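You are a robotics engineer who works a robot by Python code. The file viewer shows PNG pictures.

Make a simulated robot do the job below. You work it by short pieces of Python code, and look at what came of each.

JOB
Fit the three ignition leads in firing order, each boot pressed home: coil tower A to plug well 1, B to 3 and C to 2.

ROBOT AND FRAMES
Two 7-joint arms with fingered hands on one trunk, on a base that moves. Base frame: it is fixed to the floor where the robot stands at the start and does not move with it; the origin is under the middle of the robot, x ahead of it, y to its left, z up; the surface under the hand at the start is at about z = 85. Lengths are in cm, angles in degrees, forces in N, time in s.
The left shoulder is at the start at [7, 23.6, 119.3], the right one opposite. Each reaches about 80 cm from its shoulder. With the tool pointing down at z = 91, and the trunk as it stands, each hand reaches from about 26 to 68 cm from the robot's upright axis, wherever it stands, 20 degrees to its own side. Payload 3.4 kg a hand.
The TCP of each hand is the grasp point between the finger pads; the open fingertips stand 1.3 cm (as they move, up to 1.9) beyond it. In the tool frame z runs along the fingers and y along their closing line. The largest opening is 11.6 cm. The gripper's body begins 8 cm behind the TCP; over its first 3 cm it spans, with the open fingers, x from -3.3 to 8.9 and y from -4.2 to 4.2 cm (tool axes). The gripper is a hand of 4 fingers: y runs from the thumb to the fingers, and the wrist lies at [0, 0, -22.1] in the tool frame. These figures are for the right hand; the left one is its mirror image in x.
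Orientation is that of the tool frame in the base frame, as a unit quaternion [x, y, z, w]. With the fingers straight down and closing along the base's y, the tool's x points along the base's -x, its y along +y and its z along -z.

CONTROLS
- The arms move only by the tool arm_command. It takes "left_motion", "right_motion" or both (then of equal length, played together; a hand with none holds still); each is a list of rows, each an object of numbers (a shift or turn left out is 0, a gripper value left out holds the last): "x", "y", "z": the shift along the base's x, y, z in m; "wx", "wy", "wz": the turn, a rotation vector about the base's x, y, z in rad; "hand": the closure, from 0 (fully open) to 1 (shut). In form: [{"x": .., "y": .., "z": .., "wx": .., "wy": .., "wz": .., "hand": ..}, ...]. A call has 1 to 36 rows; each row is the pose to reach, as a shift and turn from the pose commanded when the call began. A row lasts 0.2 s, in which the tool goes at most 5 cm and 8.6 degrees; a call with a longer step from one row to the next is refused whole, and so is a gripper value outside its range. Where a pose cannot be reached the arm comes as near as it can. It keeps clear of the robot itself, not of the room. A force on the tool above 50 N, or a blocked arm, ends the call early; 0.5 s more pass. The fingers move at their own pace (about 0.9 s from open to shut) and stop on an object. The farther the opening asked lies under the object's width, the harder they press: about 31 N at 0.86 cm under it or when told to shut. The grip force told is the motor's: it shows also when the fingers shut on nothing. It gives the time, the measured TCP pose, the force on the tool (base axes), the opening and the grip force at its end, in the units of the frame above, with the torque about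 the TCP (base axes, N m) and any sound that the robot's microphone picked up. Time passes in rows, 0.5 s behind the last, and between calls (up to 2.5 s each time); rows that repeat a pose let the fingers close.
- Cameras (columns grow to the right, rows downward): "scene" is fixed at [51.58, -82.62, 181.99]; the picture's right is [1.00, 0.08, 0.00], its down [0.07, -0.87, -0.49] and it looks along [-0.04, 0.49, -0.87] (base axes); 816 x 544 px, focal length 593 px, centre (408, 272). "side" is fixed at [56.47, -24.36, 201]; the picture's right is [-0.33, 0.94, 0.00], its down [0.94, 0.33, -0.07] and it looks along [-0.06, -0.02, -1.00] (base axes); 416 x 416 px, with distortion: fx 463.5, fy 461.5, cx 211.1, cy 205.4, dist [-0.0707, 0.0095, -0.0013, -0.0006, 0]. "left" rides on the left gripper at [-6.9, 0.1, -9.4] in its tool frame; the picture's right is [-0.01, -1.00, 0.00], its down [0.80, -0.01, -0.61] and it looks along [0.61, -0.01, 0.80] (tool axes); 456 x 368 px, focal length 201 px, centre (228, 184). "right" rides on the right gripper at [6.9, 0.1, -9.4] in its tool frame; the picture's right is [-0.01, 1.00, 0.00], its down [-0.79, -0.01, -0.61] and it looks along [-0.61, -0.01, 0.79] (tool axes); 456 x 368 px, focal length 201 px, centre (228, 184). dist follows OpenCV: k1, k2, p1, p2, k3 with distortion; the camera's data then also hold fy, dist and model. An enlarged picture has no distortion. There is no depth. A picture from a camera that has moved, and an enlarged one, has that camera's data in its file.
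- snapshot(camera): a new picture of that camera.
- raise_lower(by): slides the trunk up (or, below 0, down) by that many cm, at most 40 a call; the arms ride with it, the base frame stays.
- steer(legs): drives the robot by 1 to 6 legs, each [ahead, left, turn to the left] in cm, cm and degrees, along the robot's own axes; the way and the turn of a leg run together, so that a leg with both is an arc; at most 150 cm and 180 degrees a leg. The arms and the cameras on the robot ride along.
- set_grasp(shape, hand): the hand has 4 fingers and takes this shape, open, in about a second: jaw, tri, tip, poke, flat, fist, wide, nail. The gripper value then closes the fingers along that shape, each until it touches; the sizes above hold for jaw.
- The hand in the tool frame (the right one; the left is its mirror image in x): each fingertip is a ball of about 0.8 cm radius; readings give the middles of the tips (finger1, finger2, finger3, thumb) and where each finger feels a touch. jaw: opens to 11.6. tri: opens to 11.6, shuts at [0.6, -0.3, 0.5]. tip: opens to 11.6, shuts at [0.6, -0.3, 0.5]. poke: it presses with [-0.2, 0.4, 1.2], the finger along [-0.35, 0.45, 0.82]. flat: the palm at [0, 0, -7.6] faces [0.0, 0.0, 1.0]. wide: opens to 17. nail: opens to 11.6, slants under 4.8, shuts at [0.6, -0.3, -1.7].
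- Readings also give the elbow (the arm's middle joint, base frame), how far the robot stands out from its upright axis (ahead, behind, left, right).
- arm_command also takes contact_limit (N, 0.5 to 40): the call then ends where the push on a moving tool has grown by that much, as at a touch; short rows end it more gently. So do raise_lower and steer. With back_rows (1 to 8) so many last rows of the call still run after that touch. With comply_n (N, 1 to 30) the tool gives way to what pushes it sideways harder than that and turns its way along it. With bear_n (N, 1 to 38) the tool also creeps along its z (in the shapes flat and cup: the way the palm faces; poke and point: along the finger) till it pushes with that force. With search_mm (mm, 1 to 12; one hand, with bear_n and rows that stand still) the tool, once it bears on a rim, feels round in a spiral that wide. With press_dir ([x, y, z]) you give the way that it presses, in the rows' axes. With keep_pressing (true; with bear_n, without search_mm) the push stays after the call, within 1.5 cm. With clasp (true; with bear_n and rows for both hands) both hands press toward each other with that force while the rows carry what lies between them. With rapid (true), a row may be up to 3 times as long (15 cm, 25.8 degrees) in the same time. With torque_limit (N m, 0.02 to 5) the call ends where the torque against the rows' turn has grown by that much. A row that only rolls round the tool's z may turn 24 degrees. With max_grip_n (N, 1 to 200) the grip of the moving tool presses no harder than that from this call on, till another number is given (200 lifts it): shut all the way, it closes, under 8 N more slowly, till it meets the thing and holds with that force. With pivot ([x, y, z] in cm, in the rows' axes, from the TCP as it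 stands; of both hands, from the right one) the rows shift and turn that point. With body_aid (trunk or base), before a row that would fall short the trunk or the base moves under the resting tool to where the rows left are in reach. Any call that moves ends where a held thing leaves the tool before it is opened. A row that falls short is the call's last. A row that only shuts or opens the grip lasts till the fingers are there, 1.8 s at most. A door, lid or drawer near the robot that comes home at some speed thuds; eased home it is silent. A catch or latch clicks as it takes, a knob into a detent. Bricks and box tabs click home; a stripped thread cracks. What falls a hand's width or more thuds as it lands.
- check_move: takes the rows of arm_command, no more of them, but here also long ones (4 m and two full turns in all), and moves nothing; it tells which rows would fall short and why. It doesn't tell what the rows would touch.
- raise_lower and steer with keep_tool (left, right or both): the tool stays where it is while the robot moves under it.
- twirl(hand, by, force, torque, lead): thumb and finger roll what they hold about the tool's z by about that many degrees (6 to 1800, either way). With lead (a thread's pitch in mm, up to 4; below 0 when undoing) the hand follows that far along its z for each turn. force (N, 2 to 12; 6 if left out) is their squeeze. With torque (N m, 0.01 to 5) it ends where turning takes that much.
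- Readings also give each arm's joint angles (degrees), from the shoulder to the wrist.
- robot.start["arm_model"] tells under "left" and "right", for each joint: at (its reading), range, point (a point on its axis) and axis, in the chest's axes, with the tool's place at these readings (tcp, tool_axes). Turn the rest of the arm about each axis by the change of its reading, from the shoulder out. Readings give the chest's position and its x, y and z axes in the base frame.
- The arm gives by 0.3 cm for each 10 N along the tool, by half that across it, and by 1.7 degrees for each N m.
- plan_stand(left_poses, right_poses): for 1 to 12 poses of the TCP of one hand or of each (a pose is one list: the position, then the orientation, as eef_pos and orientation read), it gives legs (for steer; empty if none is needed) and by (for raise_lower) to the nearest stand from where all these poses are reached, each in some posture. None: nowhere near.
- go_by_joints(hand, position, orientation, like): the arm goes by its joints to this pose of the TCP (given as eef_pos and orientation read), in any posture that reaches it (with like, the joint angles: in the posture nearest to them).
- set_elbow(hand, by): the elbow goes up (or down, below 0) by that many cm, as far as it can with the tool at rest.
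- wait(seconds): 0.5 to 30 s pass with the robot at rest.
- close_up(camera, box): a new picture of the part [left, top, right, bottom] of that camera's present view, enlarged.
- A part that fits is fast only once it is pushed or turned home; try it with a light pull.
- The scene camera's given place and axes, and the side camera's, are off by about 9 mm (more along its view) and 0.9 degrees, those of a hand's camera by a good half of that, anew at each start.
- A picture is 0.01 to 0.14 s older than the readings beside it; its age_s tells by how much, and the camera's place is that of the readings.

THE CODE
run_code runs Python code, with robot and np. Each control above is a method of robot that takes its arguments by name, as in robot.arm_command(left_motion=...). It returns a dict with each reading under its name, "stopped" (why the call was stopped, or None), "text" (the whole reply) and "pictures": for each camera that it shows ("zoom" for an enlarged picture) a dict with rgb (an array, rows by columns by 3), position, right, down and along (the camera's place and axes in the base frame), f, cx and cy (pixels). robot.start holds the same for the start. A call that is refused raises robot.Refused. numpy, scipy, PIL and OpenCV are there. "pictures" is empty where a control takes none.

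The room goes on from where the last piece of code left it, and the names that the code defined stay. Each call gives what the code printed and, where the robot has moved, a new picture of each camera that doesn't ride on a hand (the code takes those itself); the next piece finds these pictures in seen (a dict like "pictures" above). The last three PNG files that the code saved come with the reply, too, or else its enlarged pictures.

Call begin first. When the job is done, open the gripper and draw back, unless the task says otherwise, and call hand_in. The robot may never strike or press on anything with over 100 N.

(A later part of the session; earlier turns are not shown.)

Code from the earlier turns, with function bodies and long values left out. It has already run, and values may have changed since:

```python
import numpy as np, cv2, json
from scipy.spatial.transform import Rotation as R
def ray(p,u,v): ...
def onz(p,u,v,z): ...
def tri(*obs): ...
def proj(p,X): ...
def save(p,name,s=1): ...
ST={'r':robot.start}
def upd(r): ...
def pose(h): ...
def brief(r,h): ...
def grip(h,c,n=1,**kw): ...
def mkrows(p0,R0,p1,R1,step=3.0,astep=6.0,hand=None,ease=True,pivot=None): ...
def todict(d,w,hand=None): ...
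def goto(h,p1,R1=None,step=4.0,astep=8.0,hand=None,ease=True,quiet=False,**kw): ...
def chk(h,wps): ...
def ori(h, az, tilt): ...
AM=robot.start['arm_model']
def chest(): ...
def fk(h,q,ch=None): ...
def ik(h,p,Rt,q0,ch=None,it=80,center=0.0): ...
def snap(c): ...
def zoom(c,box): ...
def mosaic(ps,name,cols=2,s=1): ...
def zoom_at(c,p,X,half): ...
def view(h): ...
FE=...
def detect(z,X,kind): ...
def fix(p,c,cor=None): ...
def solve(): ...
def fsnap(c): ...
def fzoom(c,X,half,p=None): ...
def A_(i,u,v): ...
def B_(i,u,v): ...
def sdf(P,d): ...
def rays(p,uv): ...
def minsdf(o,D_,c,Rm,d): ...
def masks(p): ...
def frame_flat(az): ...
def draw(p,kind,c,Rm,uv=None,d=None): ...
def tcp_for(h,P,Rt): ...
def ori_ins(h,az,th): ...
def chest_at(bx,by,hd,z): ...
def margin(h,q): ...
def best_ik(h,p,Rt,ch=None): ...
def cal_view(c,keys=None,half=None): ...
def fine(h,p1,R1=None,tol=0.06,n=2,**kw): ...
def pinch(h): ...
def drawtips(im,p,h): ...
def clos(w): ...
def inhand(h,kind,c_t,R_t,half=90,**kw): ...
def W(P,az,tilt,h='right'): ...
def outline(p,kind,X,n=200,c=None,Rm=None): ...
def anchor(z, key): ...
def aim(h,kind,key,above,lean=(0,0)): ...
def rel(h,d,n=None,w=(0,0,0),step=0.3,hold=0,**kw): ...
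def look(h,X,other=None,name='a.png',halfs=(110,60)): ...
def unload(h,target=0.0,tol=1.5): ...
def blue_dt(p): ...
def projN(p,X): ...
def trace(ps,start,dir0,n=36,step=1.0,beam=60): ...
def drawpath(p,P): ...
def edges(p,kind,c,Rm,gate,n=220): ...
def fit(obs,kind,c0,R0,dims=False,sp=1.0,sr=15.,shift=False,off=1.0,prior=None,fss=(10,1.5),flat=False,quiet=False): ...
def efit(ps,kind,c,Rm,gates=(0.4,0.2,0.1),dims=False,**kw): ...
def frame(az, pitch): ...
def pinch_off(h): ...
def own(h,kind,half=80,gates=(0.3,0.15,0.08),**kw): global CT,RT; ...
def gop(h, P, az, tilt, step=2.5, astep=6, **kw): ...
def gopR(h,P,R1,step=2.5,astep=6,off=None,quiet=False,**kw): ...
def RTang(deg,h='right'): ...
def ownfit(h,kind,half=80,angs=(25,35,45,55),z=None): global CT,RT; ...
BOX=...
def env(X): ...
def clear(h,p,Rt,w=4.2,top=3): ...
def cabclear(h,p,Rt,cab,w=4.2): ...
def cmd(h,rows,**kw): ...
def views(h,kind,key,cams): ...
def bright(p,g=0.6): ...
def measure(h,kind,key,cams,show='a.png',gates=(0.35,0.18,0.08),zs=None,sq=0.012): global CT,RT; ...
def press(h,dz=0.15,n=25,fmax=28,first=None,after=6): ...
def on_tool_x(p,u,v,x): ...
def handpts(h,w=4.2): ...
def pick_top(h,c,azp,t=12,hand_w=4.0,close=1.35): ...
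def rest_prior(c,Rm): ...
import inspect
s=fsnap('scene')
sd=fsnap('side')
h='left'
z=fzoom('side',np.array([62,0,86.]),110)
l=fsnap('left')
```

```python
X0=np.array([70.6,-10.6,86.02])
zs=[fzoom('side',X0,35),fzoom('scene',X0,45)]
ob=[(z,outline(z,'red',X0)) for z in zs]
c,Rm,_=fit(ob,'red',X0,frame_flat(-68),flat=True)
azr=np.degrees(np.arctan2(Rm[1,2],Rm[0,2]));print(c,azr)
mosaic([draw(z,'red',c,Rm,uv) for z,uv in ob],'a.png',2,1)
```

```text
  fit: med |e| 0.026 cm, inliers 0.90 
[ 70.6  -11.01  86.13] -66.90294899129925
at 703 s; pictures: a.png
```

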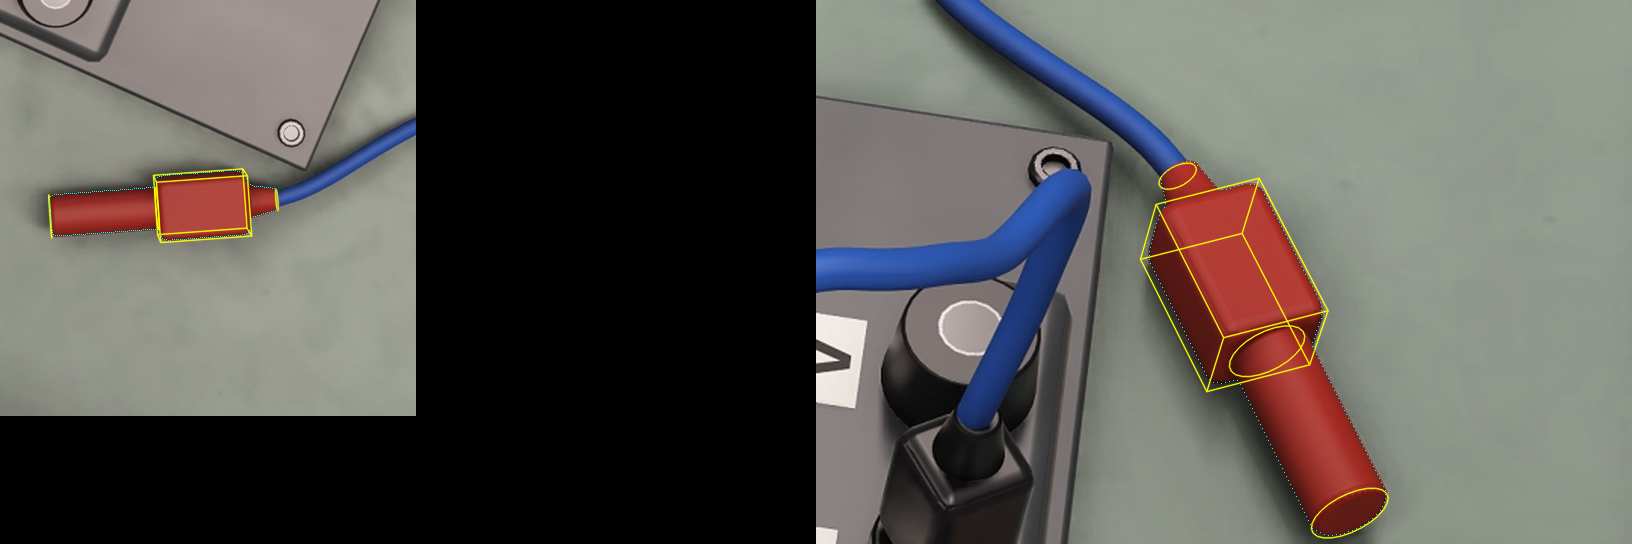

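```python
print(BOX)
a=np.array([np.cos(np.radians(azr)),np.sin(np.radians(azr)),0])
for dd in (0,4,8,12):
  for azt in (azr,-58):
    P=c-a*0.5+dd*np.array([-0.45,0.89,0]);P[2]=86.1
    p,Rt=W(P,azt,64,'left')
    print(dd,round(azt),clear('left',p,Rt,3.9,5))
    best=[]
    rng=np.random.default_rng(0)
    for k in range(8):
        q0=np.array(ST['r']['left_joint angles'])+rng.normal(0,50,7)*(k>0)
        q,ep,ea,pts=ik('left',p,Rt,q0,center=0.05)
        if ep<0.3 and ea<1:best.append((np.round(q).astype(int).tolist(),np.round(pts[3],0).tolist()))
    print('   ',best[:4])
print(AM['left']['range'])
```

```text
{'cover': ([-6.2, -14.9, 85], [6.0, 14.9, 91.8]), 'cover2': ([-4.3, -13.6, 85], [4.3, 13.6, 94.3]), 'coil': ([7.2, -8.2, 85], [13.6, 8.2, 94.4]), 'plate': ([-7.4, -18.5, 85], [15, 18.5, 85.8])}
0 -67 [(-0.4, 'plate', 'tip'), (0.3, 'table', 'tip'), (4.2, 'coil', 'tip'), (4.4, 'cover', 'kn'), (6.4, 'A', 'tip')]
    [([83, 33, -120, 81, 30, 14, 143], [46.0, 26.0, 115.0]), ([89, 29, -130, 81, -127, -18, -53], [46.0, 25.0, 117.0]), ([88, 30, -128, 81, -131, -17, -51], [46.0, 25.0, 116.0]), ([88, 30, -127, 81, -132, -17, -50], [46.0, 25.0, 116.0])]
0 -58 [(-0.2, 'plate', 'tip'), (0.3, 'table', 'tip'), (4.1, 'coil', 'kn'), (4.3, 'cover', 'kn'), (5.8, 'A', 'kn')]
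    [([72, 38, -104, 88, 38, -2, 128], [44.0, 28.0, 111.0]), ([67, 38, -97, 88, -108, 5, -90], [43.0, 28.0, 110.0]), ([71, 38, -102, 88, -125, 2, -70], [44.0, 28.0, 111.0]), ([71, 38, -102, 88, -125, 2, -70], [44.0, 28.0, 111.0])]
4 -67 [(-0.5, 'plate', 'tip'), (0.3, 'table', 'tip'), (3.9, 'cover', 'kn'), (6.0, 'cover2', 'kn'), (6.9, 'coil', 'tip')]
    [([83, 41, -120, 88, 26, 14, 142], [44.0, 29.0, 115.0]), ([90, 37, -131, 88, -129, -18, -55], [45.0, 28.0, 117.0]), ([89, 38, -128, 88, -134, -17, -53], [45.0, 28.0, 117.0]), ([89, 38, -129, 88, -133, -17, -53], [45.0, 28.0, 117.0])]
4 -58 [(-0.5, 'plate', 'tip'), (0.3, 'table', 'tip'), (3.6, 'cover', 'kn'), (5.7, 'cover2', 'kn'), (6.8, 'coil', 'tip')]
    [([72, 45, -104, 94, 35, 0, 128], [42.0, 31.0, 112.0]), ([71, 46, -103, 94, -110, 1, -87], [42.0, 31.0, 111.0]), ([71, 46, -104, 94, -125, 1, -72], [42.0, 31.0, 111.0]), ([71, 46, -104, 94, -124, 1, -72], [42.0, 31.0, 111.0])]
8 -67 [(0.3, 'table', 'tip'), (1.5, 'plate', 'tip'), (5.4, 'cover', 'kn'), (7.2, 'cover2', 'kn'), (10.3, 'coil', 'tip')]
    [([84, 48, -120, 93, 22, 15, 143], [42.0, 32.0, 115.0]), ([92, 44, -132, 93, -133, -19, -56], [43.0, 31.0, 118.0]), ([91, 45, -131, 93, -137, -18, -53], [43.0, 31.0, 117.0]), ([91, 45, -131, 93, -136, -18, -54], [43.0, 31.0, 117.0])]
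8 -58 [(0.3, 'table', 'tip'), (1.2, 'plate', 'tip'), (4.7, 'cover', 'kn'), (6.6, 'cover2', 'kn'), (10.1, 'coil', 'tip')]
    [([72, 53, -106, 100, 33, 2, 129], [40.0, 34.0, 112.0]), ([76, 52, -111, 100, -115, -3, -81], [40.0, 34.0, 113.0]), ([74, 53, -108, 100, -126, -2, -71], [40.0, 34.0, 113.0]), ([74, 53, -109, 100, -125, -2, -72], [40.0, 34.0, 113.0])]
12 -67 [(0.3, 'table', 'tip'), (4.8, 'plate', 'tip'), (7.9, 'cover', 'tip'), (9.9, 'cover2', 'kn'), (13.7, 'coil', 'tip')]
    [([84, 56, -121, 97, 16, 17, 145], [39.0, 35.0, 115.0]), ([94, 51, -135, 97, -138, -21, -54], [41.0, 34.0, 118.0]), ([93, 52, -134, 97, -141, -20, -52], [41.0, 34.0, 118.0]), ([93, 52, -134, 97, -140, -20, -53], [41.0, 34.0, 118.0])]
12 -58 [(0.3, 'table', 'tip'), (4.6, 'plate', 'tip'), (7.6, 'cover', 'kn'), (9.1, 'cover2', 'kn'), (13.5, 'coil', 'tip')]
    [([74, 60, -109, 104, 30, 5, 131], [37.0, 36.0, 113.0]), ([81, 58, -118, 104, -123, -7, -74], [38.0, 36.0, 115.0]), ([79, 59, -115, 104, -129, -6, -69], [38.0, 36.0, 114.0]), ([79, 59, -116, 104, -128, -7, -70], [38.0, 36.0, 115.0])]
[[-66.0, 170.0], [-23.0, 147.0], [-147.0, 147.0], [2.0, 144.0], [-164.0, 164.0], [-115.0, 115.0], [-172.0, 172.0]]
at 703 s; pictures: none, as the robot has not moved
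```

```python
gop(h,np.array([53,25.2,87.2]),114,10,step=1.5,contact_limit=5)
gop(h,np.array([64,28.8,87.2]),99,10,step=1.5,contact_limit=5)
gop(h,np.array([62.5,38.5,87.2]),99,10,step=1.0,contact_limit=5)
z=fzoom('side',np.array([62,0,86.]),110);l=fsnap('left');mosaic([z,l],'a.png',2,2)
```

```text
t=706.7 pinch [53.04 25.27 87.32] F [0.0, -0.3, -0.6] w 1.72 gf 11.6 aerr 0.5 [ 101   79 -119  117 -101   82   68] None 
t=712.3 pinch [63.9  28.8  87.16] F [1.1, -0.9, -0.2] w 1.72 gf 12.0 aerr 0.3 [  99   63 -119   88  -93   75   38] None 
t=717.2 pinch [62.64 38.57 87.04] F [-0.1, -0.1, -0.3] w 1.72 gf 12.1 aerr 0.5 [  98   71 -118   80  -93   74   22] None
at 717 s; pictures: scene, side, a.png
```

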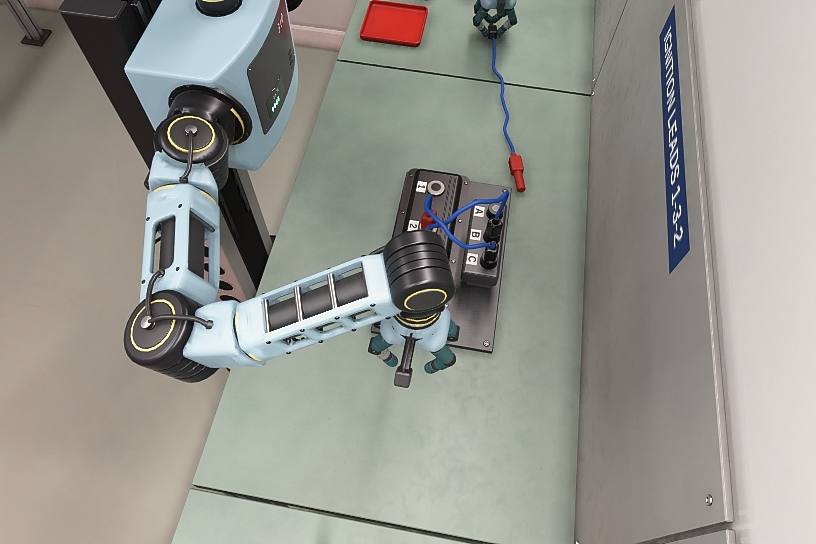

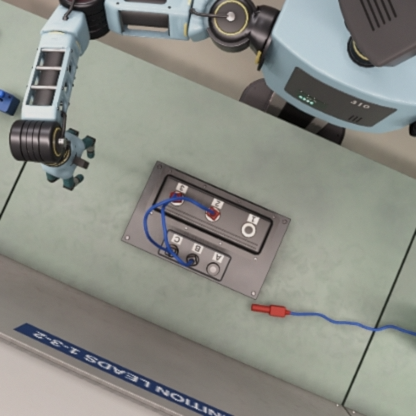

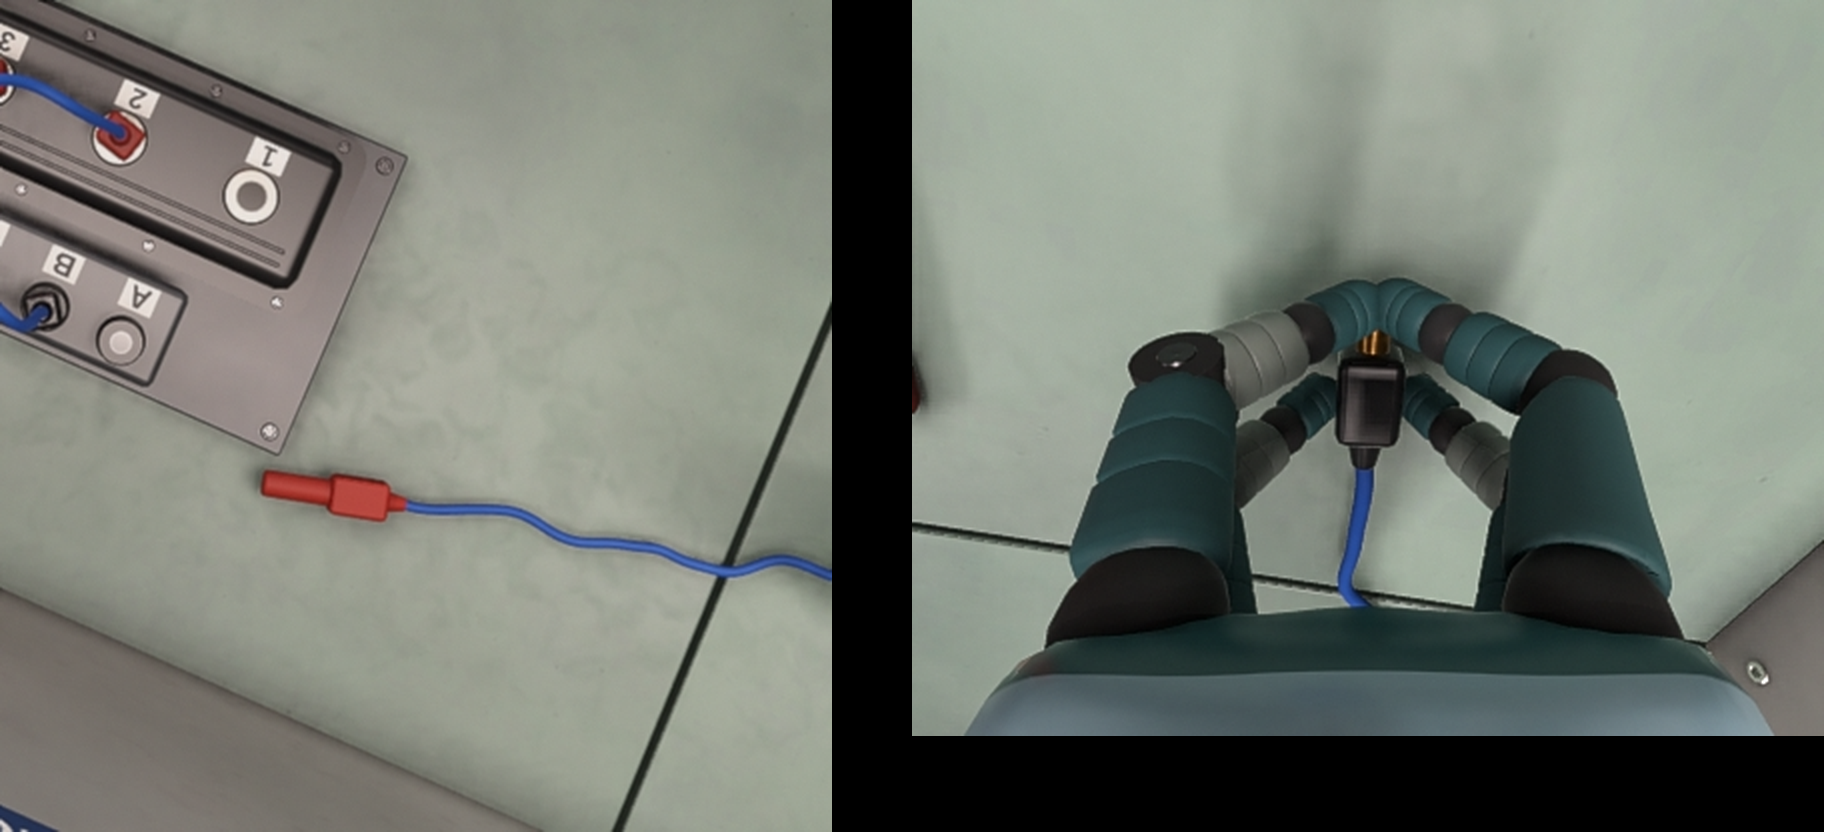

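```python
r=chk('left',[W(np.array([53,35.3,88.]),112,10,'left'),W(np.array([47,30,91.]),120,10,'left'),W(np.array([42.5,24,89.]),128,10,'left'),W(np.array([41,20.5,86.1]),132,10,'left')]);print(r['text'])
s=fsnap('scene');print([onz(s,uv,86.5) for uv in [(419,46),(427,8),(361,40)]] if True else '')
```

```text
every row is in reach
left fingertips at the last pose, as now bent (base frame): [[38.3, 23.0, 87.5], [39.7, 19.3, 86.4], [42.1, 21.5, 86.3], [39.0, 23.6, 87.3]]
Traceback (most recent call last):
  File "code103", line 2, in <module>
    s=fsnap('scene');print([onz(s,uv,86.5) for uv in [(419,46),(427,8),(361,40)]] if True else '')
                            ~~~^^^^^^^^^^^
TypeError: onz() missing 1 required positional argument: 'z'
at 717 s; pictures: scene, side
```

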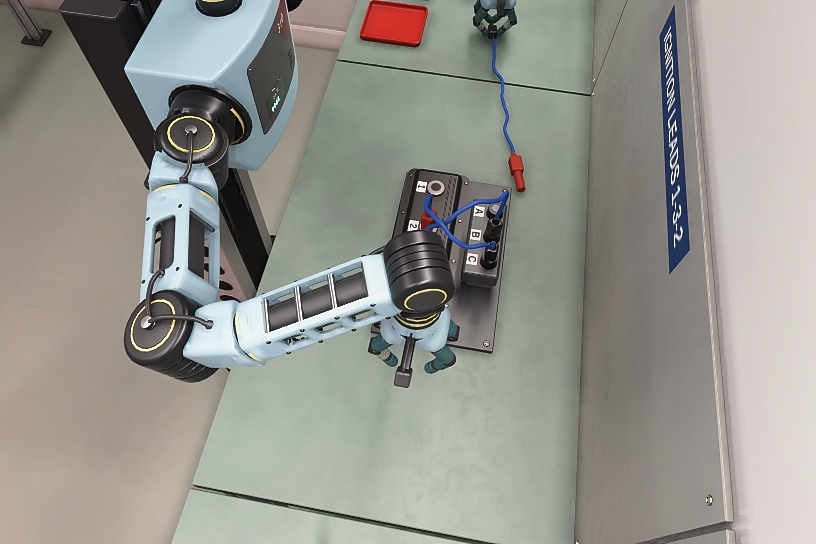

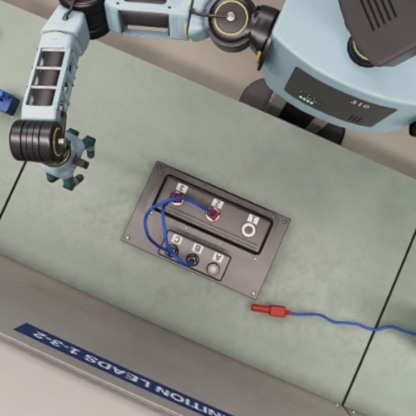

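```python
print([onz(s,u,v,86.5) for u,v in [(419,46),(427,8),(361,40)]])
gop(h,np.array([53,35.5,89.]),112,10,step=1.5,contact_limit=5)
gop(h,np.array([47,30.5,91.5]),120,10,step=1.5,contact_limit=5)
gop(h,np.array([41.5,24.5,91.]),128,10,step=1.5,contact_limit=5)
z=fzoom('side',np.array([58,5,86.]),110);l=fsnap('left');mosaic([z,l],'a.png',2,2)
```

```text
[array([45.25, 32.27, 86.5 ]), array([46.04, 46.31, 86.5 ]), array([31.23, 32.7 , 86.5 ])]
t=721.3 pinch [55.4  36.18 88.62] F [-0.2, -0.2, -0.6] w 1.72 gf 11.1 aerr 3.3 [ 101   86 -116  102 -100   82   40] stopped in row 9 (left hand): the held thing left the tool; the commanded pose is now the measured one 
t=726.4 pinch [46.74 30.47 91.53] F [1.1, 0.1, -0.5] w 1.65 gf 11.1 aerr 0.4 [ 101  101 -110  128 -102   92   62] None 
t=730.3 pinch [41.57 24.67 90.81] F [-0.1, 0.3, 0.0] w 1.65 gf 11.4 aerr 0.3 [  98  102 -110  143 -103   94   83] None
at 730 s; pictures: scene, side, a.png
```

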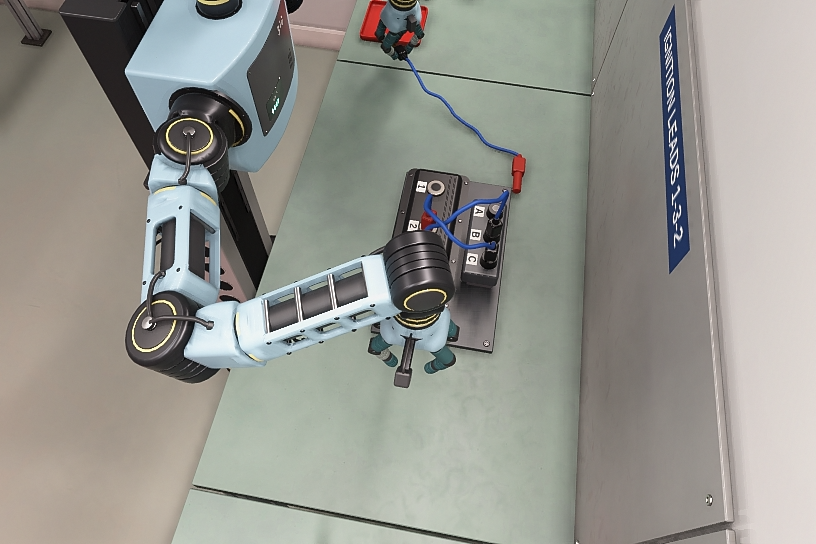

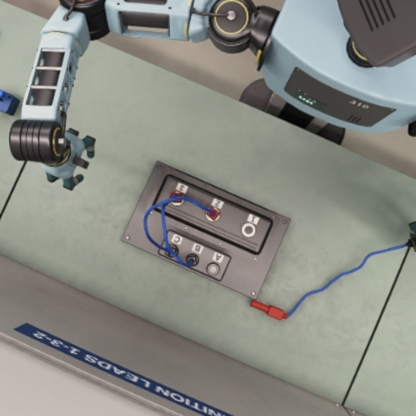

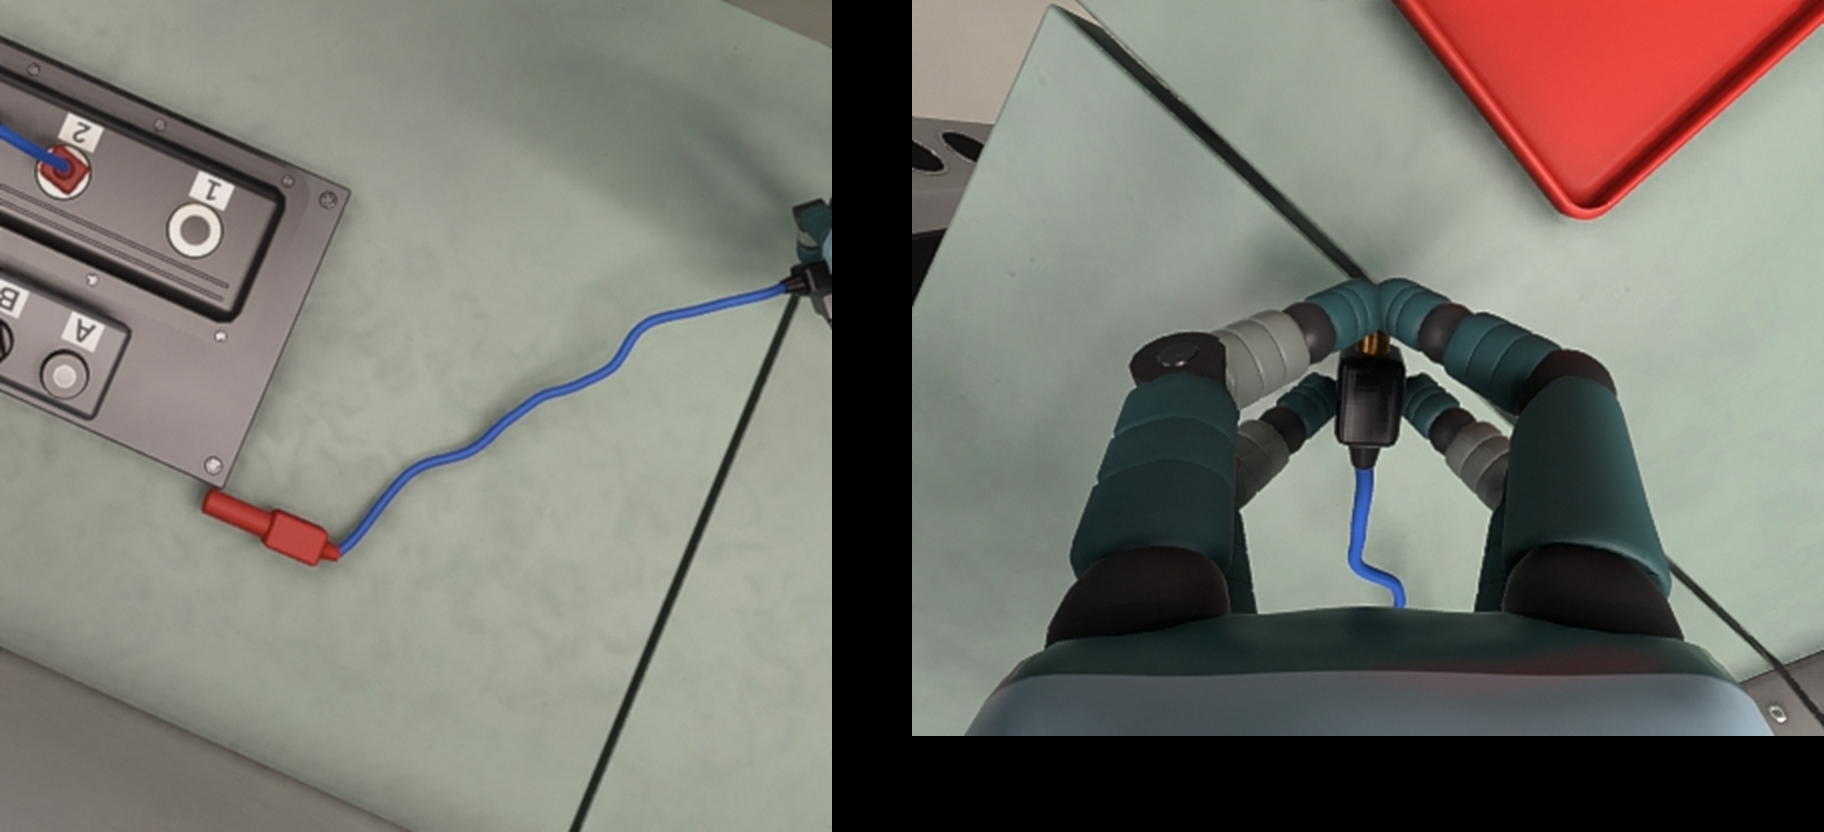

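```python
gop(h,np.array([43.5,31,91.8]),126,10,step=1.0,contact_limit=5)
gop(h,np.array([47.5,37,91.8]),120,10,step=1.0,contact_limit=5)
z=fzoom('side',np.array([62,5,86.]),110);l=fsnap('left');mosaic([z,l],'a.png',2,2)
```

```text
t=733.7 pinch [43.41 31.04 91.91] F [1.7, 0.5, -0.4] w 1.65 gf 11.5 aerr 0.1 [  97  108 -105  134 -102   94   66] None 
t=737.7 pinch [47.64 36.98 91.93] F [0.6, -1.0, -1.3] w 1.65 gf 11.3 aerr 0.4 [  98  104 -104  118 -102   92   49] None
at 738 s; pictures: scene, side, a.png
```

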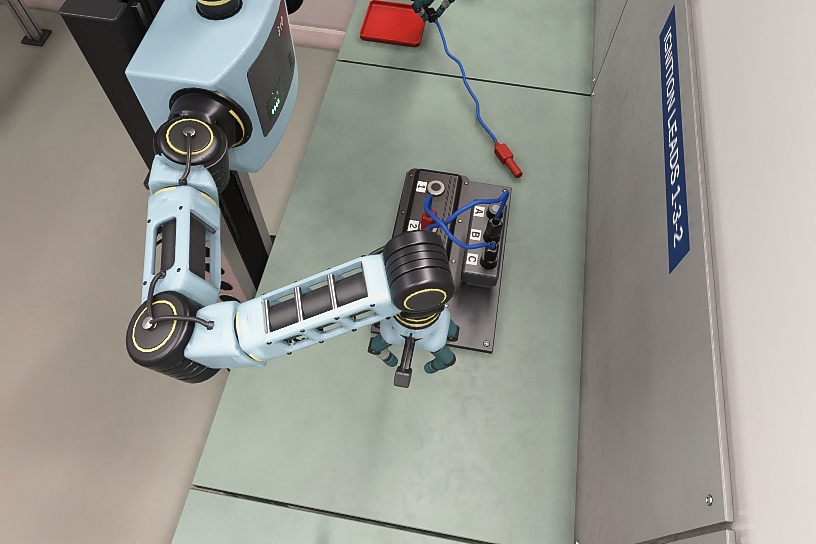

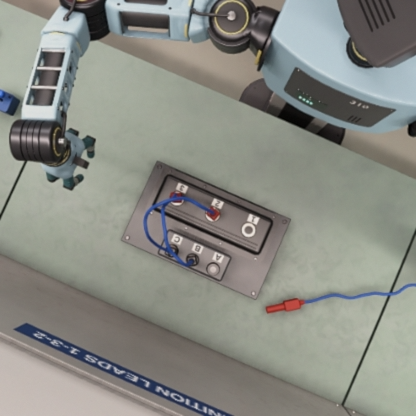

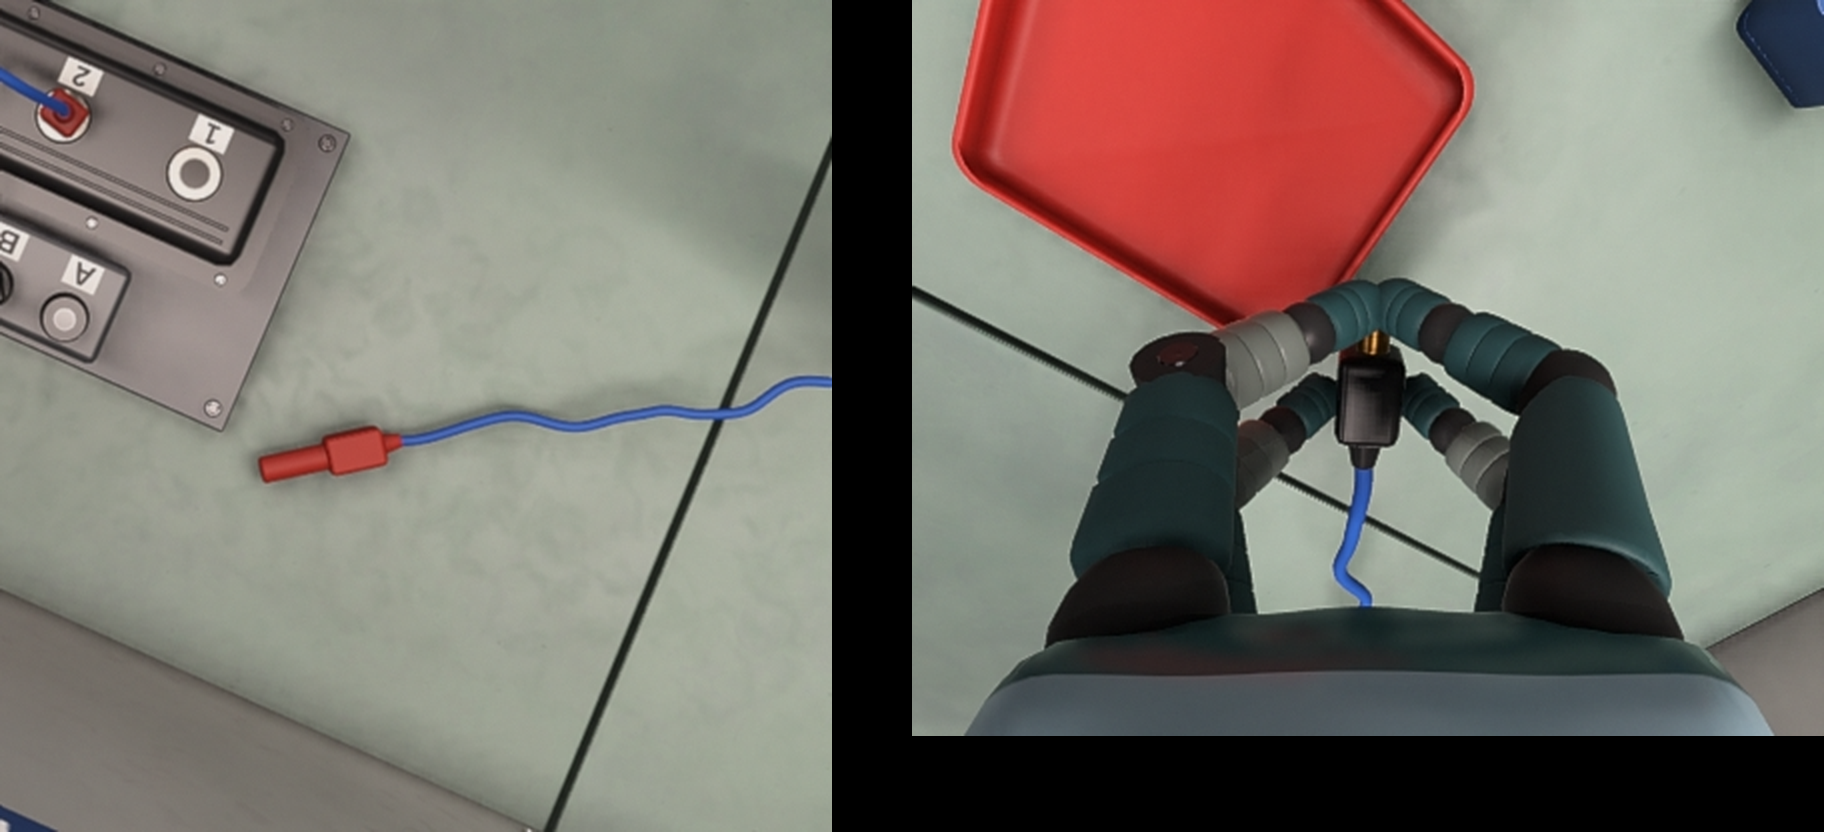

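```python
gop(h,np.array([53,39.7,90.5]),112,10,step=1.0,contact_limit=5)
gop(h,np.array([53,39.9,86.6]),112,10,step=0.8,contact_limit=4)
gop(h,np.array([53,39.9,86.15]),112,10,step=0.2,contact_limit=3)
r=cmd(h,[{'hand':clos(w)} for w in (1.9,2.3,2.8,3.3,3.6,3.6)]);brief(r,h)
gop(h,np.array([53,39.6,94]),112,10,step=1.5)
z=fzoom('side',np.array([62,5,86.]),110);l=fsnap('left');mosaic([z,l],'a.png',2,2)
```

```text
t=741.8 pinch [53.03 39.52 90.37] F [0.1, -0.4, -1.1] w 1.65 gf 11.5 aerr 0.3 [  96   93 -105  103 -100   87   37] None 
t=744.2 pinch [52.93 39.89 86.79] F [-0.3, -0.2, 0.3] w 1.65 gf 11.3 aerr 0.4 [  91   92 -108  101 -102   80   37] None 
t=745.8 pinch [53.15 39.9  86.27] F [-0.6, 0.2, 1.8] w 1.66 gf 11.8 aerr 0.2 [  91   91 -108  101 -102   79   38] stopped in row 5 (left hand): the held thing left the tool; the commanded pose is now the measured one 
t=747.8 left pos [52.43 41.55 86.97] q [0.826, -0.557, -0.073, -0.048] F [0.2, -0.1, -0.1] T [0.01, -0.02, -0.02] w 3.62 gf 0.0 stop: None
t=749.9 pinch [52.93 39.52 93.98] F [0.4, 0.1, 0.9] w 3.62 gf 0.1 aerr 0.1 [ 95  94 -99 104 -99  93  36] None
at 750 s; pictures: scene, side, a.png
```

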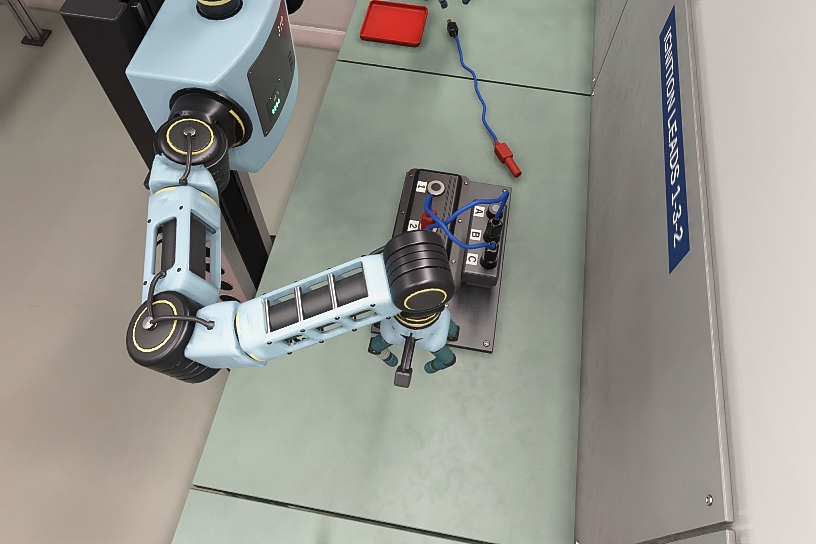

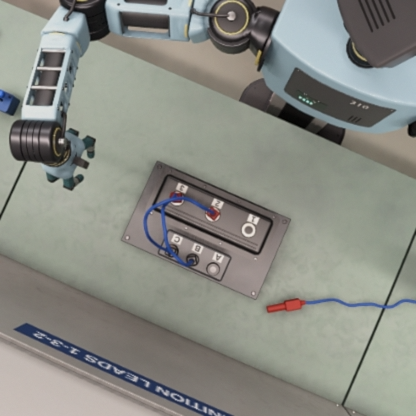

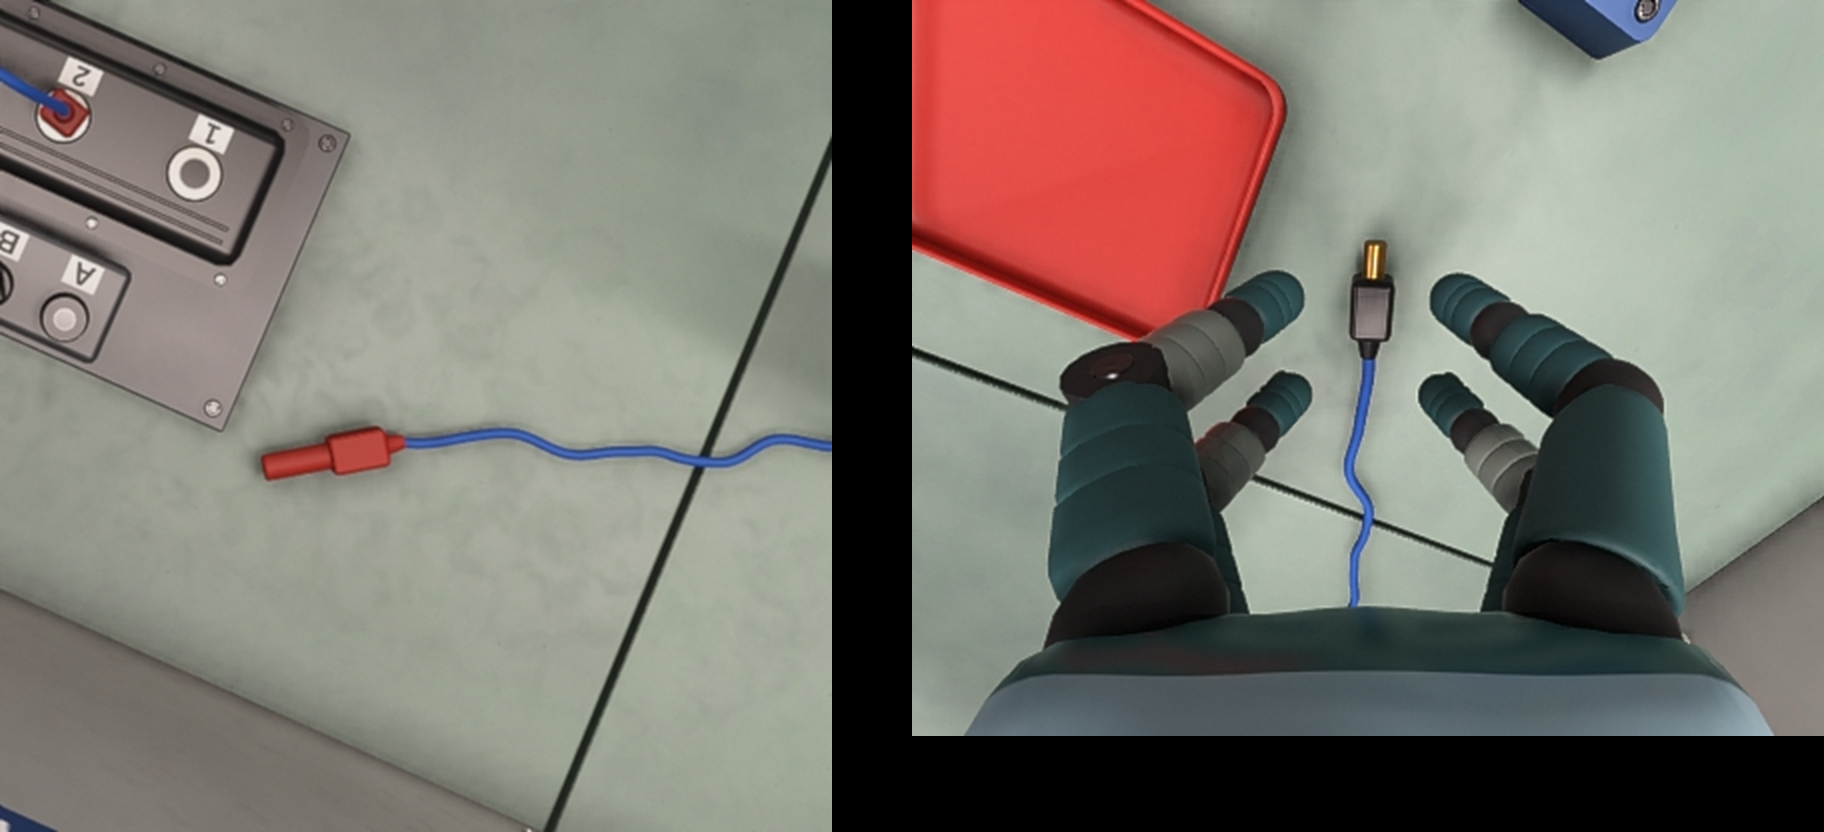

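```python
X0=np.array([66.4,2.0,86.02])
zs=[fzoom('side',X0,35),fzoom('scene',X0,45)]
ob=[(z,outline(z,'red',X0)) for z in zs]
c,Rm,_=fit(ob,'red',X0,frame_flat(-59),flat=True)
azr=np.degrees(np.arctan2(Rm[1,2],Rm[0,2]));print(c,azr)
cr,Rr_=c.copy(),Rm.copy()
def simpath(h,q0,wps,n=10):
    q=np.array(q0,float);out=[]
    for (Pa,aa,ta),(Pb,ab,tb) in zip(wps[:-1],wps[1:]):
        worst=0
        for s in np.linspace(0,1,n+1)[1:]:
            p,Rt=W(Pa+(Pb-Pa)*s,aa+(ab-aa)*s,ta+(tb-ta)*s,h);q,ep,ea,pts=ik(h,p,Rt,q,center=0.02,it=30);worst=max(worst,ep+ea/3)
        out.append((np.round(q).astype(int).tolist(),round(worst,1),np.round(pts[3]).tolist()))
    return out
P=cr-Rr_[:,2]*0.5;P[2]=86.1
p,Rt=W(P+[0,0,8],azr,64,'left')
for q0 in ([72,53,-106,100,33,2,129],[76,52,-111,100,-115,-3,-81],[76,52,-111,100,-45,-3,-150],[76,52,-111,100,100,3,60]):
    q,ep,ea,pts=ik('left',p,Rt,q0,center=0.03);print('start',np.round(q),round(ep,2))
    for ap in (15,60,90):
        print(ap,simpath('left',q,[(P+[0,0,8],azr,64),(P,azr,64),(P+[-4,0,12],azr+20,30),(np.array([55,-5,104.]),ap,-28),(FE['w1']+[0,0,8.8],ap,-28),(FE['w1']+[0,0,2.2],ap,-14)])[-4:])
```

```text
fit: med |e| 0.024 cm, inliers 0.98 
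[65.99  1.69 86.14] -60.53492296548165
start [ 112.   60. -140.  110.   33.   12.  141.] 0.0
15 [([104, 56, -106, 119, 80, -56, 121], np.float64(0.0), [40.0, 35.0, 122.0]), ([102, 23, -100, 75, 128, -97, 161], np.float64(0.0), [47.0, 21.0, 123.0]), ([102, 7, -101, 67, 132, -92, 167], np.float64(0.0), [48.0, 14.0, 124.0]), ([109, 5, -115, 80, 128, -74, 171], np.float64(0.1), [47.0, 13.0, 126.0])]
60 [([104, 56, -106, 119, 80, -56, 121], np.float64(0.0), [40.0, 35.0, 122.0]), ([139, 24, -146, 100, 163, -58, 171], np.float64(4.3), [40.0, 23.0, 136.0]), ([135, 9, -139, 95, 163, -52, 171], np.float64(10.4), [42.0, 16.0, 136.0]), ([138, -7, -146, 95, 163, -45, 171], np.float64(12.1), [40.0, 9.0, 137.0])]
90 [([104, 56, -106, 119, 80, -56, 121], np.float64(0.0), [40.0, 35.0, 122.0]), ([154, 20, -146, 116, 163, -36, 171], np.float64(21.2), [35.0, 22.0, 141.0]), ([148, 4, -146, 107, 163, -38, 171], np.float64(24.0), [37.0, 14.0, 141.0]), ([146, -14, -146, 99, 163, -40, 171], np.float64(24.4), [37.0, 6.0, 139.0])]
start [ 115.   57. -145.  110. -135.  -13.  -48.] 0.0
15 [([101, 56, -102, 119, -101, 58, -59], np.float64(0.0), [40.0, 35.0, 121.0]), ([101, 23, -99, 75, -53, 98, -18], np.float64(0.0), [47.0, 22.0, 123.0]), ([101, 7, -99, 67, -50, 93, -12], np.float64(0.0), [48.0, 14.0, 123.0]), ([99, 9, -102, 80, -65, 82, -4], np.float64(0.0), [48.0, 15.0, 122.0])]
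60 [([101, 56, -102, 119, -101, 58, -59], np.float64(0.0), [40.0, 35.0, 121.0]), ([99, 44, -93, 100, -59, 78, 28], np.float64(0.0), [43.0, 30.0, 122.0]), ([96, 28, -91, 97, -63, 73, 40], np.float64(0.0), [47.0, 23.0, 121.0]), ([95, 21, -97, 97, -76, 74, 48], np.float64(0.0), [48.0, 20.0, 121.0])]
90 [([101, 56, -102, 119, -101, 58, -59], np.float64(0.0), [40.0, 35.0, 121.0]), ([100, 54, -93, 117, -71, 66, 65], np.float64(0.0), [41.0, 34.0, 122.0]), ([96, 35, -90, 114, -80, 64, 82], np.float64(0.0), [46.0, 27.0, 121.0]), ([95, 24, -95, 107, -86, 72, 86], np.float64(0.0), [47.0, 22.0, 120.0])]
start [  69.   69.  -89.  110.  -59.   17. -140.] 0.0
15 [([72, 55, -70, 119, -110, 72, -64], np.float64(0.0), [40.0, 35.0, 114.0]), ([96, 24, -91, 75, -58, 101, -16], np.float64(0.0), [47.0, 22.0, 121.0]), ([100, 7, -98, 67, -51, 94, -11], np.float64(0.0), [48.0, 14.0, 123.0]), ([99, 9, -102, 80, -65, 82, -4], np.float64(0.0), [48.0, 15.0, 122.0])]
60 [([72, 55, -70, 119, -110, 72, -64], np.float64(0.0), [40.0, 35.0, 114.0]), ([90, 44, -82, 100, -65, 83, 31], np.float64(0.0), [44.0, 30.0, 119.0]), ([93, 28, -87, 97, -66, 75, 41], np.float64(0.0), [47.0, 23.0, 120.0]), ([94, 21, -95, 97, -78, 75, 48], np.float64(0.0), [48.0, 20.0, 120.0])]
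90 [([72, 55, -70, 119, -110, 72, -64], np.float64(0.0), [40.0, 35.0, 114.0]), ([88, 53, -80, 117, -76, 73, 67], np.float64(0.0), [41.0, 34.0, 118.0]), ([91, 34, -84, 114, -83, 68, 83], np.float64(0.0), [46.0, 27.0, 119.0]), ([92, 25, -93, 107, -88, 74, 86], np.float64(0.0), [47.0, 22.0, 119.0])]
start [ 58.  68. -77. 110. 114. -20.  45.] 0.0
15 [([68, 54, -66, 119, 69, -74, 116], np.float64(0.0), [40.0, 34.0, 113.0]), ([95, 24, -89, 75, 121, -102, 165], np.float64(0.0), [47.0, 22.0, 121.0]), ([101, 7, -100, 67, 131, -93, 168], np.float64(0.0), [48.0, 14.0, 124.0]), ([109, 5, -115, 80, 128, -74, 171], np.float64(0.1), [47.0, 13.0, 126.0])]
60 [([68, 54, -66, 119, 69, -74, 116], np.float64(0.0), [40.0, 34.0, 113.0]), ([139, 24, -146, 100, 163, -58, 171], np.float64(4.3), [40.0, 23.0, 136.0]), ([135, 9, -139, 95, 163, -52, 171], np.float64(10.4), [42.0, 16.0, 136.0]), ([138, -7, -146, 95, 163, -45, 171], np.float64(12.1), [40.0, 9.0, 137.0])]
90 [([68, 54, -66, 119, 69, -74, 116], np.float64(0.0), [40.0, 34.0, 113.0]), ([59, -22, 6, 124, -91, -114, 134], np.float64(62.4), [43.0, 4.0, 108.0]), ([89, -22, 5, 39, -119, -114, 133], np.float64(88.1), [46.0, 3.0, 121.0]), ([24, -22, -14, 108, -38, -114, 171], np.float64(76.1), [33.0, 3.0, 97.0])]
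at 750 s; pictures: 919_zoom.png, 921_zoom.png
```

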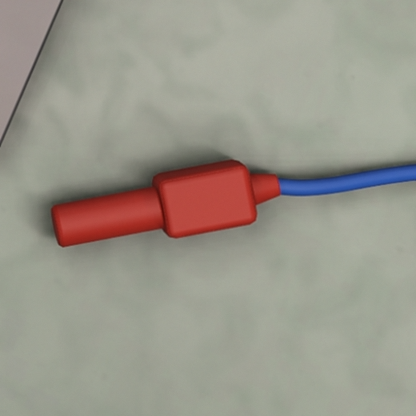

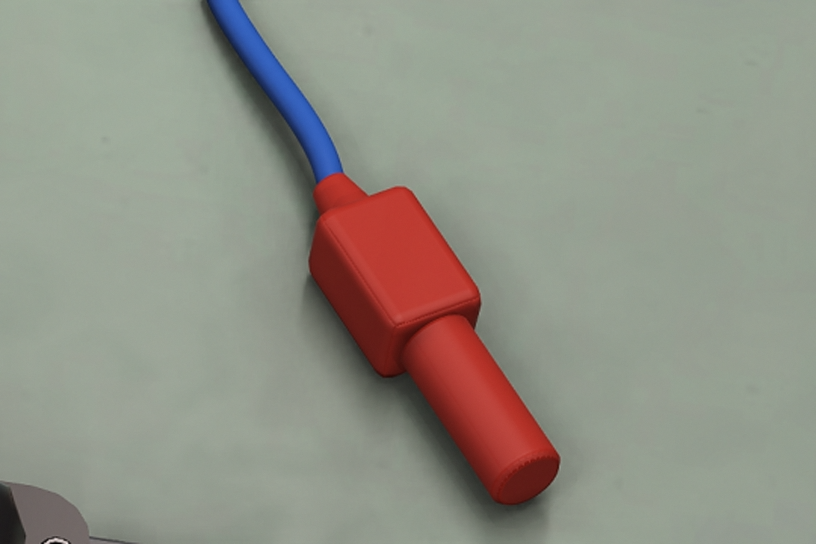

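```python
gop(h,np.array([56,36,103]),112,10,step=2.5,hand=clos(3.9))
a=Rr_[:,2]
Ppre=P-a*3+[0,0,12]
p,Rt=W(Ppre,azr,55,'left')
qt,ep,ea,pts=ik('left',p,Rt,[85,60,-110,110,-115,10,-75]);print(qt,ep,ea)
q0=np.array(ST['r']['left_joint angles'])
for s in np.linspace(0,1,11):
    pp,Rq,pts,_=fk('left',q0+(qt-q0)*s);print(np.round(pp,1),clear('left',pp,R.from_matrix(Rq),3.9,2),np.round(pts[3]))
```

```text
t=751.8 pinch [ 55.9   36.02 103.02] F [-0.1, 0.7, -0.3] w 3.93 gf 0.0 aerr 0.1 [101  86 -89 101 -95 108  40] None 
[ 102.77   72.22 -115.33  115.44  -64.34   24.94 -123.75] 2.0017508861563087e-05 6.774215205599246e-05
[ 55.1  37.8 103.7] [(17.1, 'table', 'tip'), (24.6, 'wall', 'wr')] [ 28.  42. 120.]
[ 57.4  34.4 102.2] [(15.7, 'table', 'tip'), (23.0, 'wall', 'kn')] [ 28.  41. 120.]
[ 59.4  30.8 100.9] [(14.3, 'table', 'tip'), (20.9, 'wall', 'kn')] [ 29.  41. 120.]
[61.  27.  99.9] [(13.1, 'table', 'tip'), (19.4, 'wall', 'kn')] [ 29.  41. 120.]
[62.2 23.1 99.2] [(12.0, 'table', 'tip'), (18.2, 'wall', 'cam')] [ 30.  41. 120.]
[63.1 19.3 98.7] [(11.2, 'table', 'tip'), (16.4, 'wall', 'cam')] [ 31.  41. 120.]
[63.7 15.7 98.6] [(10.6, 'table', 'tip'), (15.7, 'wall', 'cam')] [ 31.  40. 120.]
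[64.1 12.3 98.6] [(10.5, 'table', 'tip'), (15.7, 'wall', 'cam')] [ 32.  40. 120.]
[64.4  9.2 98.9] [(10.7, 'table', 'tip'), (16.5, 'wall', 'kn')] [ 32.  40. 120.]
[64.5  6.4 99.3] [(11.3, 'table', 'tip'), (15.6, 'wall', 'kn')] [ 33.  40. 120.]
[64.7  4.1 99.9] [(12.2, 'table', 'tip'), (14.3, 'cover', 'tip')] [ 33.  39. 120.]
at 752 s; pictures: scene, side
```

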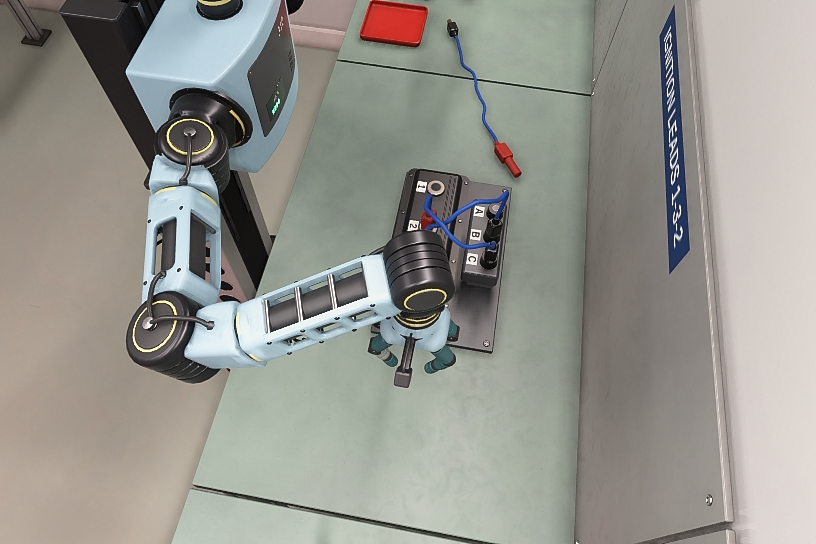

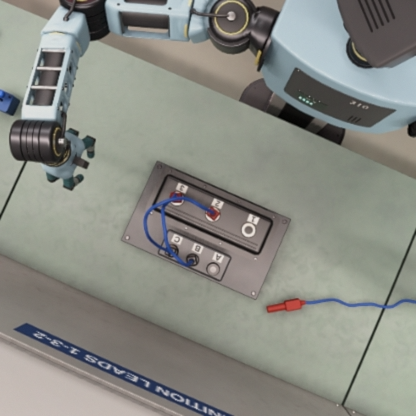

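```python
Ppre=P-a*2+[0,0,7]
p,Rt=W(Ppre,azr,64,'left')
for q0 in ([85,60,-115,110,-115,-5,-75],[75,62,-105,110,-100,5,-90],[95,58,-125,110,-120,-10,-65]):
    qt,ep,ea,pts=ik('left',p,Rt,q0);print(qt,ep,ea,pts[3])
qt,ep,ea,pts=ik('left',p,Rt,[95,58,-125,110,-120,-10,-65])
q0=np.array(ST['r']['left_joint angles'])
for s in np.linspace(0,1,6):
    pp,Rq,pts,_=fk('left',q0+(qt-q0)*s);print(np.round(pp,1),clear('left',pp,R.from_matrix(Rq),3.9,2),np.round(pts[3]))
```

```text
[ 114.59   61.5  -146.    110.86 -142.59  -14.54  -44.77] 0.0021400093131787963 0.002416776033161957 [ 36.58  37.15 122.4 ]
[  61.06   71.82  -82.47  110.85  -54.1    18.36 -147.49] 9.40103252296245e-06 3.170905314655181e-05 [ 32.59  39.24 113.44]
[ 114.59   61.5  -146.    110.86 -142.59  -14.54  -44.77] 0.0022015486218354093 0.002486274208333865 [ 36.58  37.15 122.4 ]
[ 55.1  37.8 103.7] [(17.1, 'table', 'tip'), (24.6, 'wall', 'wr')] [ 28.  42. 120.]
[ 64.2  34.4 100.1] [(12.8, 'table', 'tip'), (17.3, 'wall', 'kn')] [ 30.  41. 120.]
[71.2 28.6 98.3] [(10.3, 'table', 'tip'), (11.3, 'wall', 'kn')] [ 32.  40. 120.]
[74.4 20.2 97.4] [(8.5, 'wall', 'tip'), (9.0, 'table', 'tip')] [ 34.  39. 121.]
[72.4 11.  96.3] [(8.1, 'table', 'tip'), (9.5, 'wall', 'tip')] [ 35.  38. 121.]
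[65.   3.5 95. ] [(7.2, 'table', 'tip'), (10.9, 'plate', 'tip')] [ 37.  37. 122.]
at 752 s; pictures: none, as the robot has not moved
```

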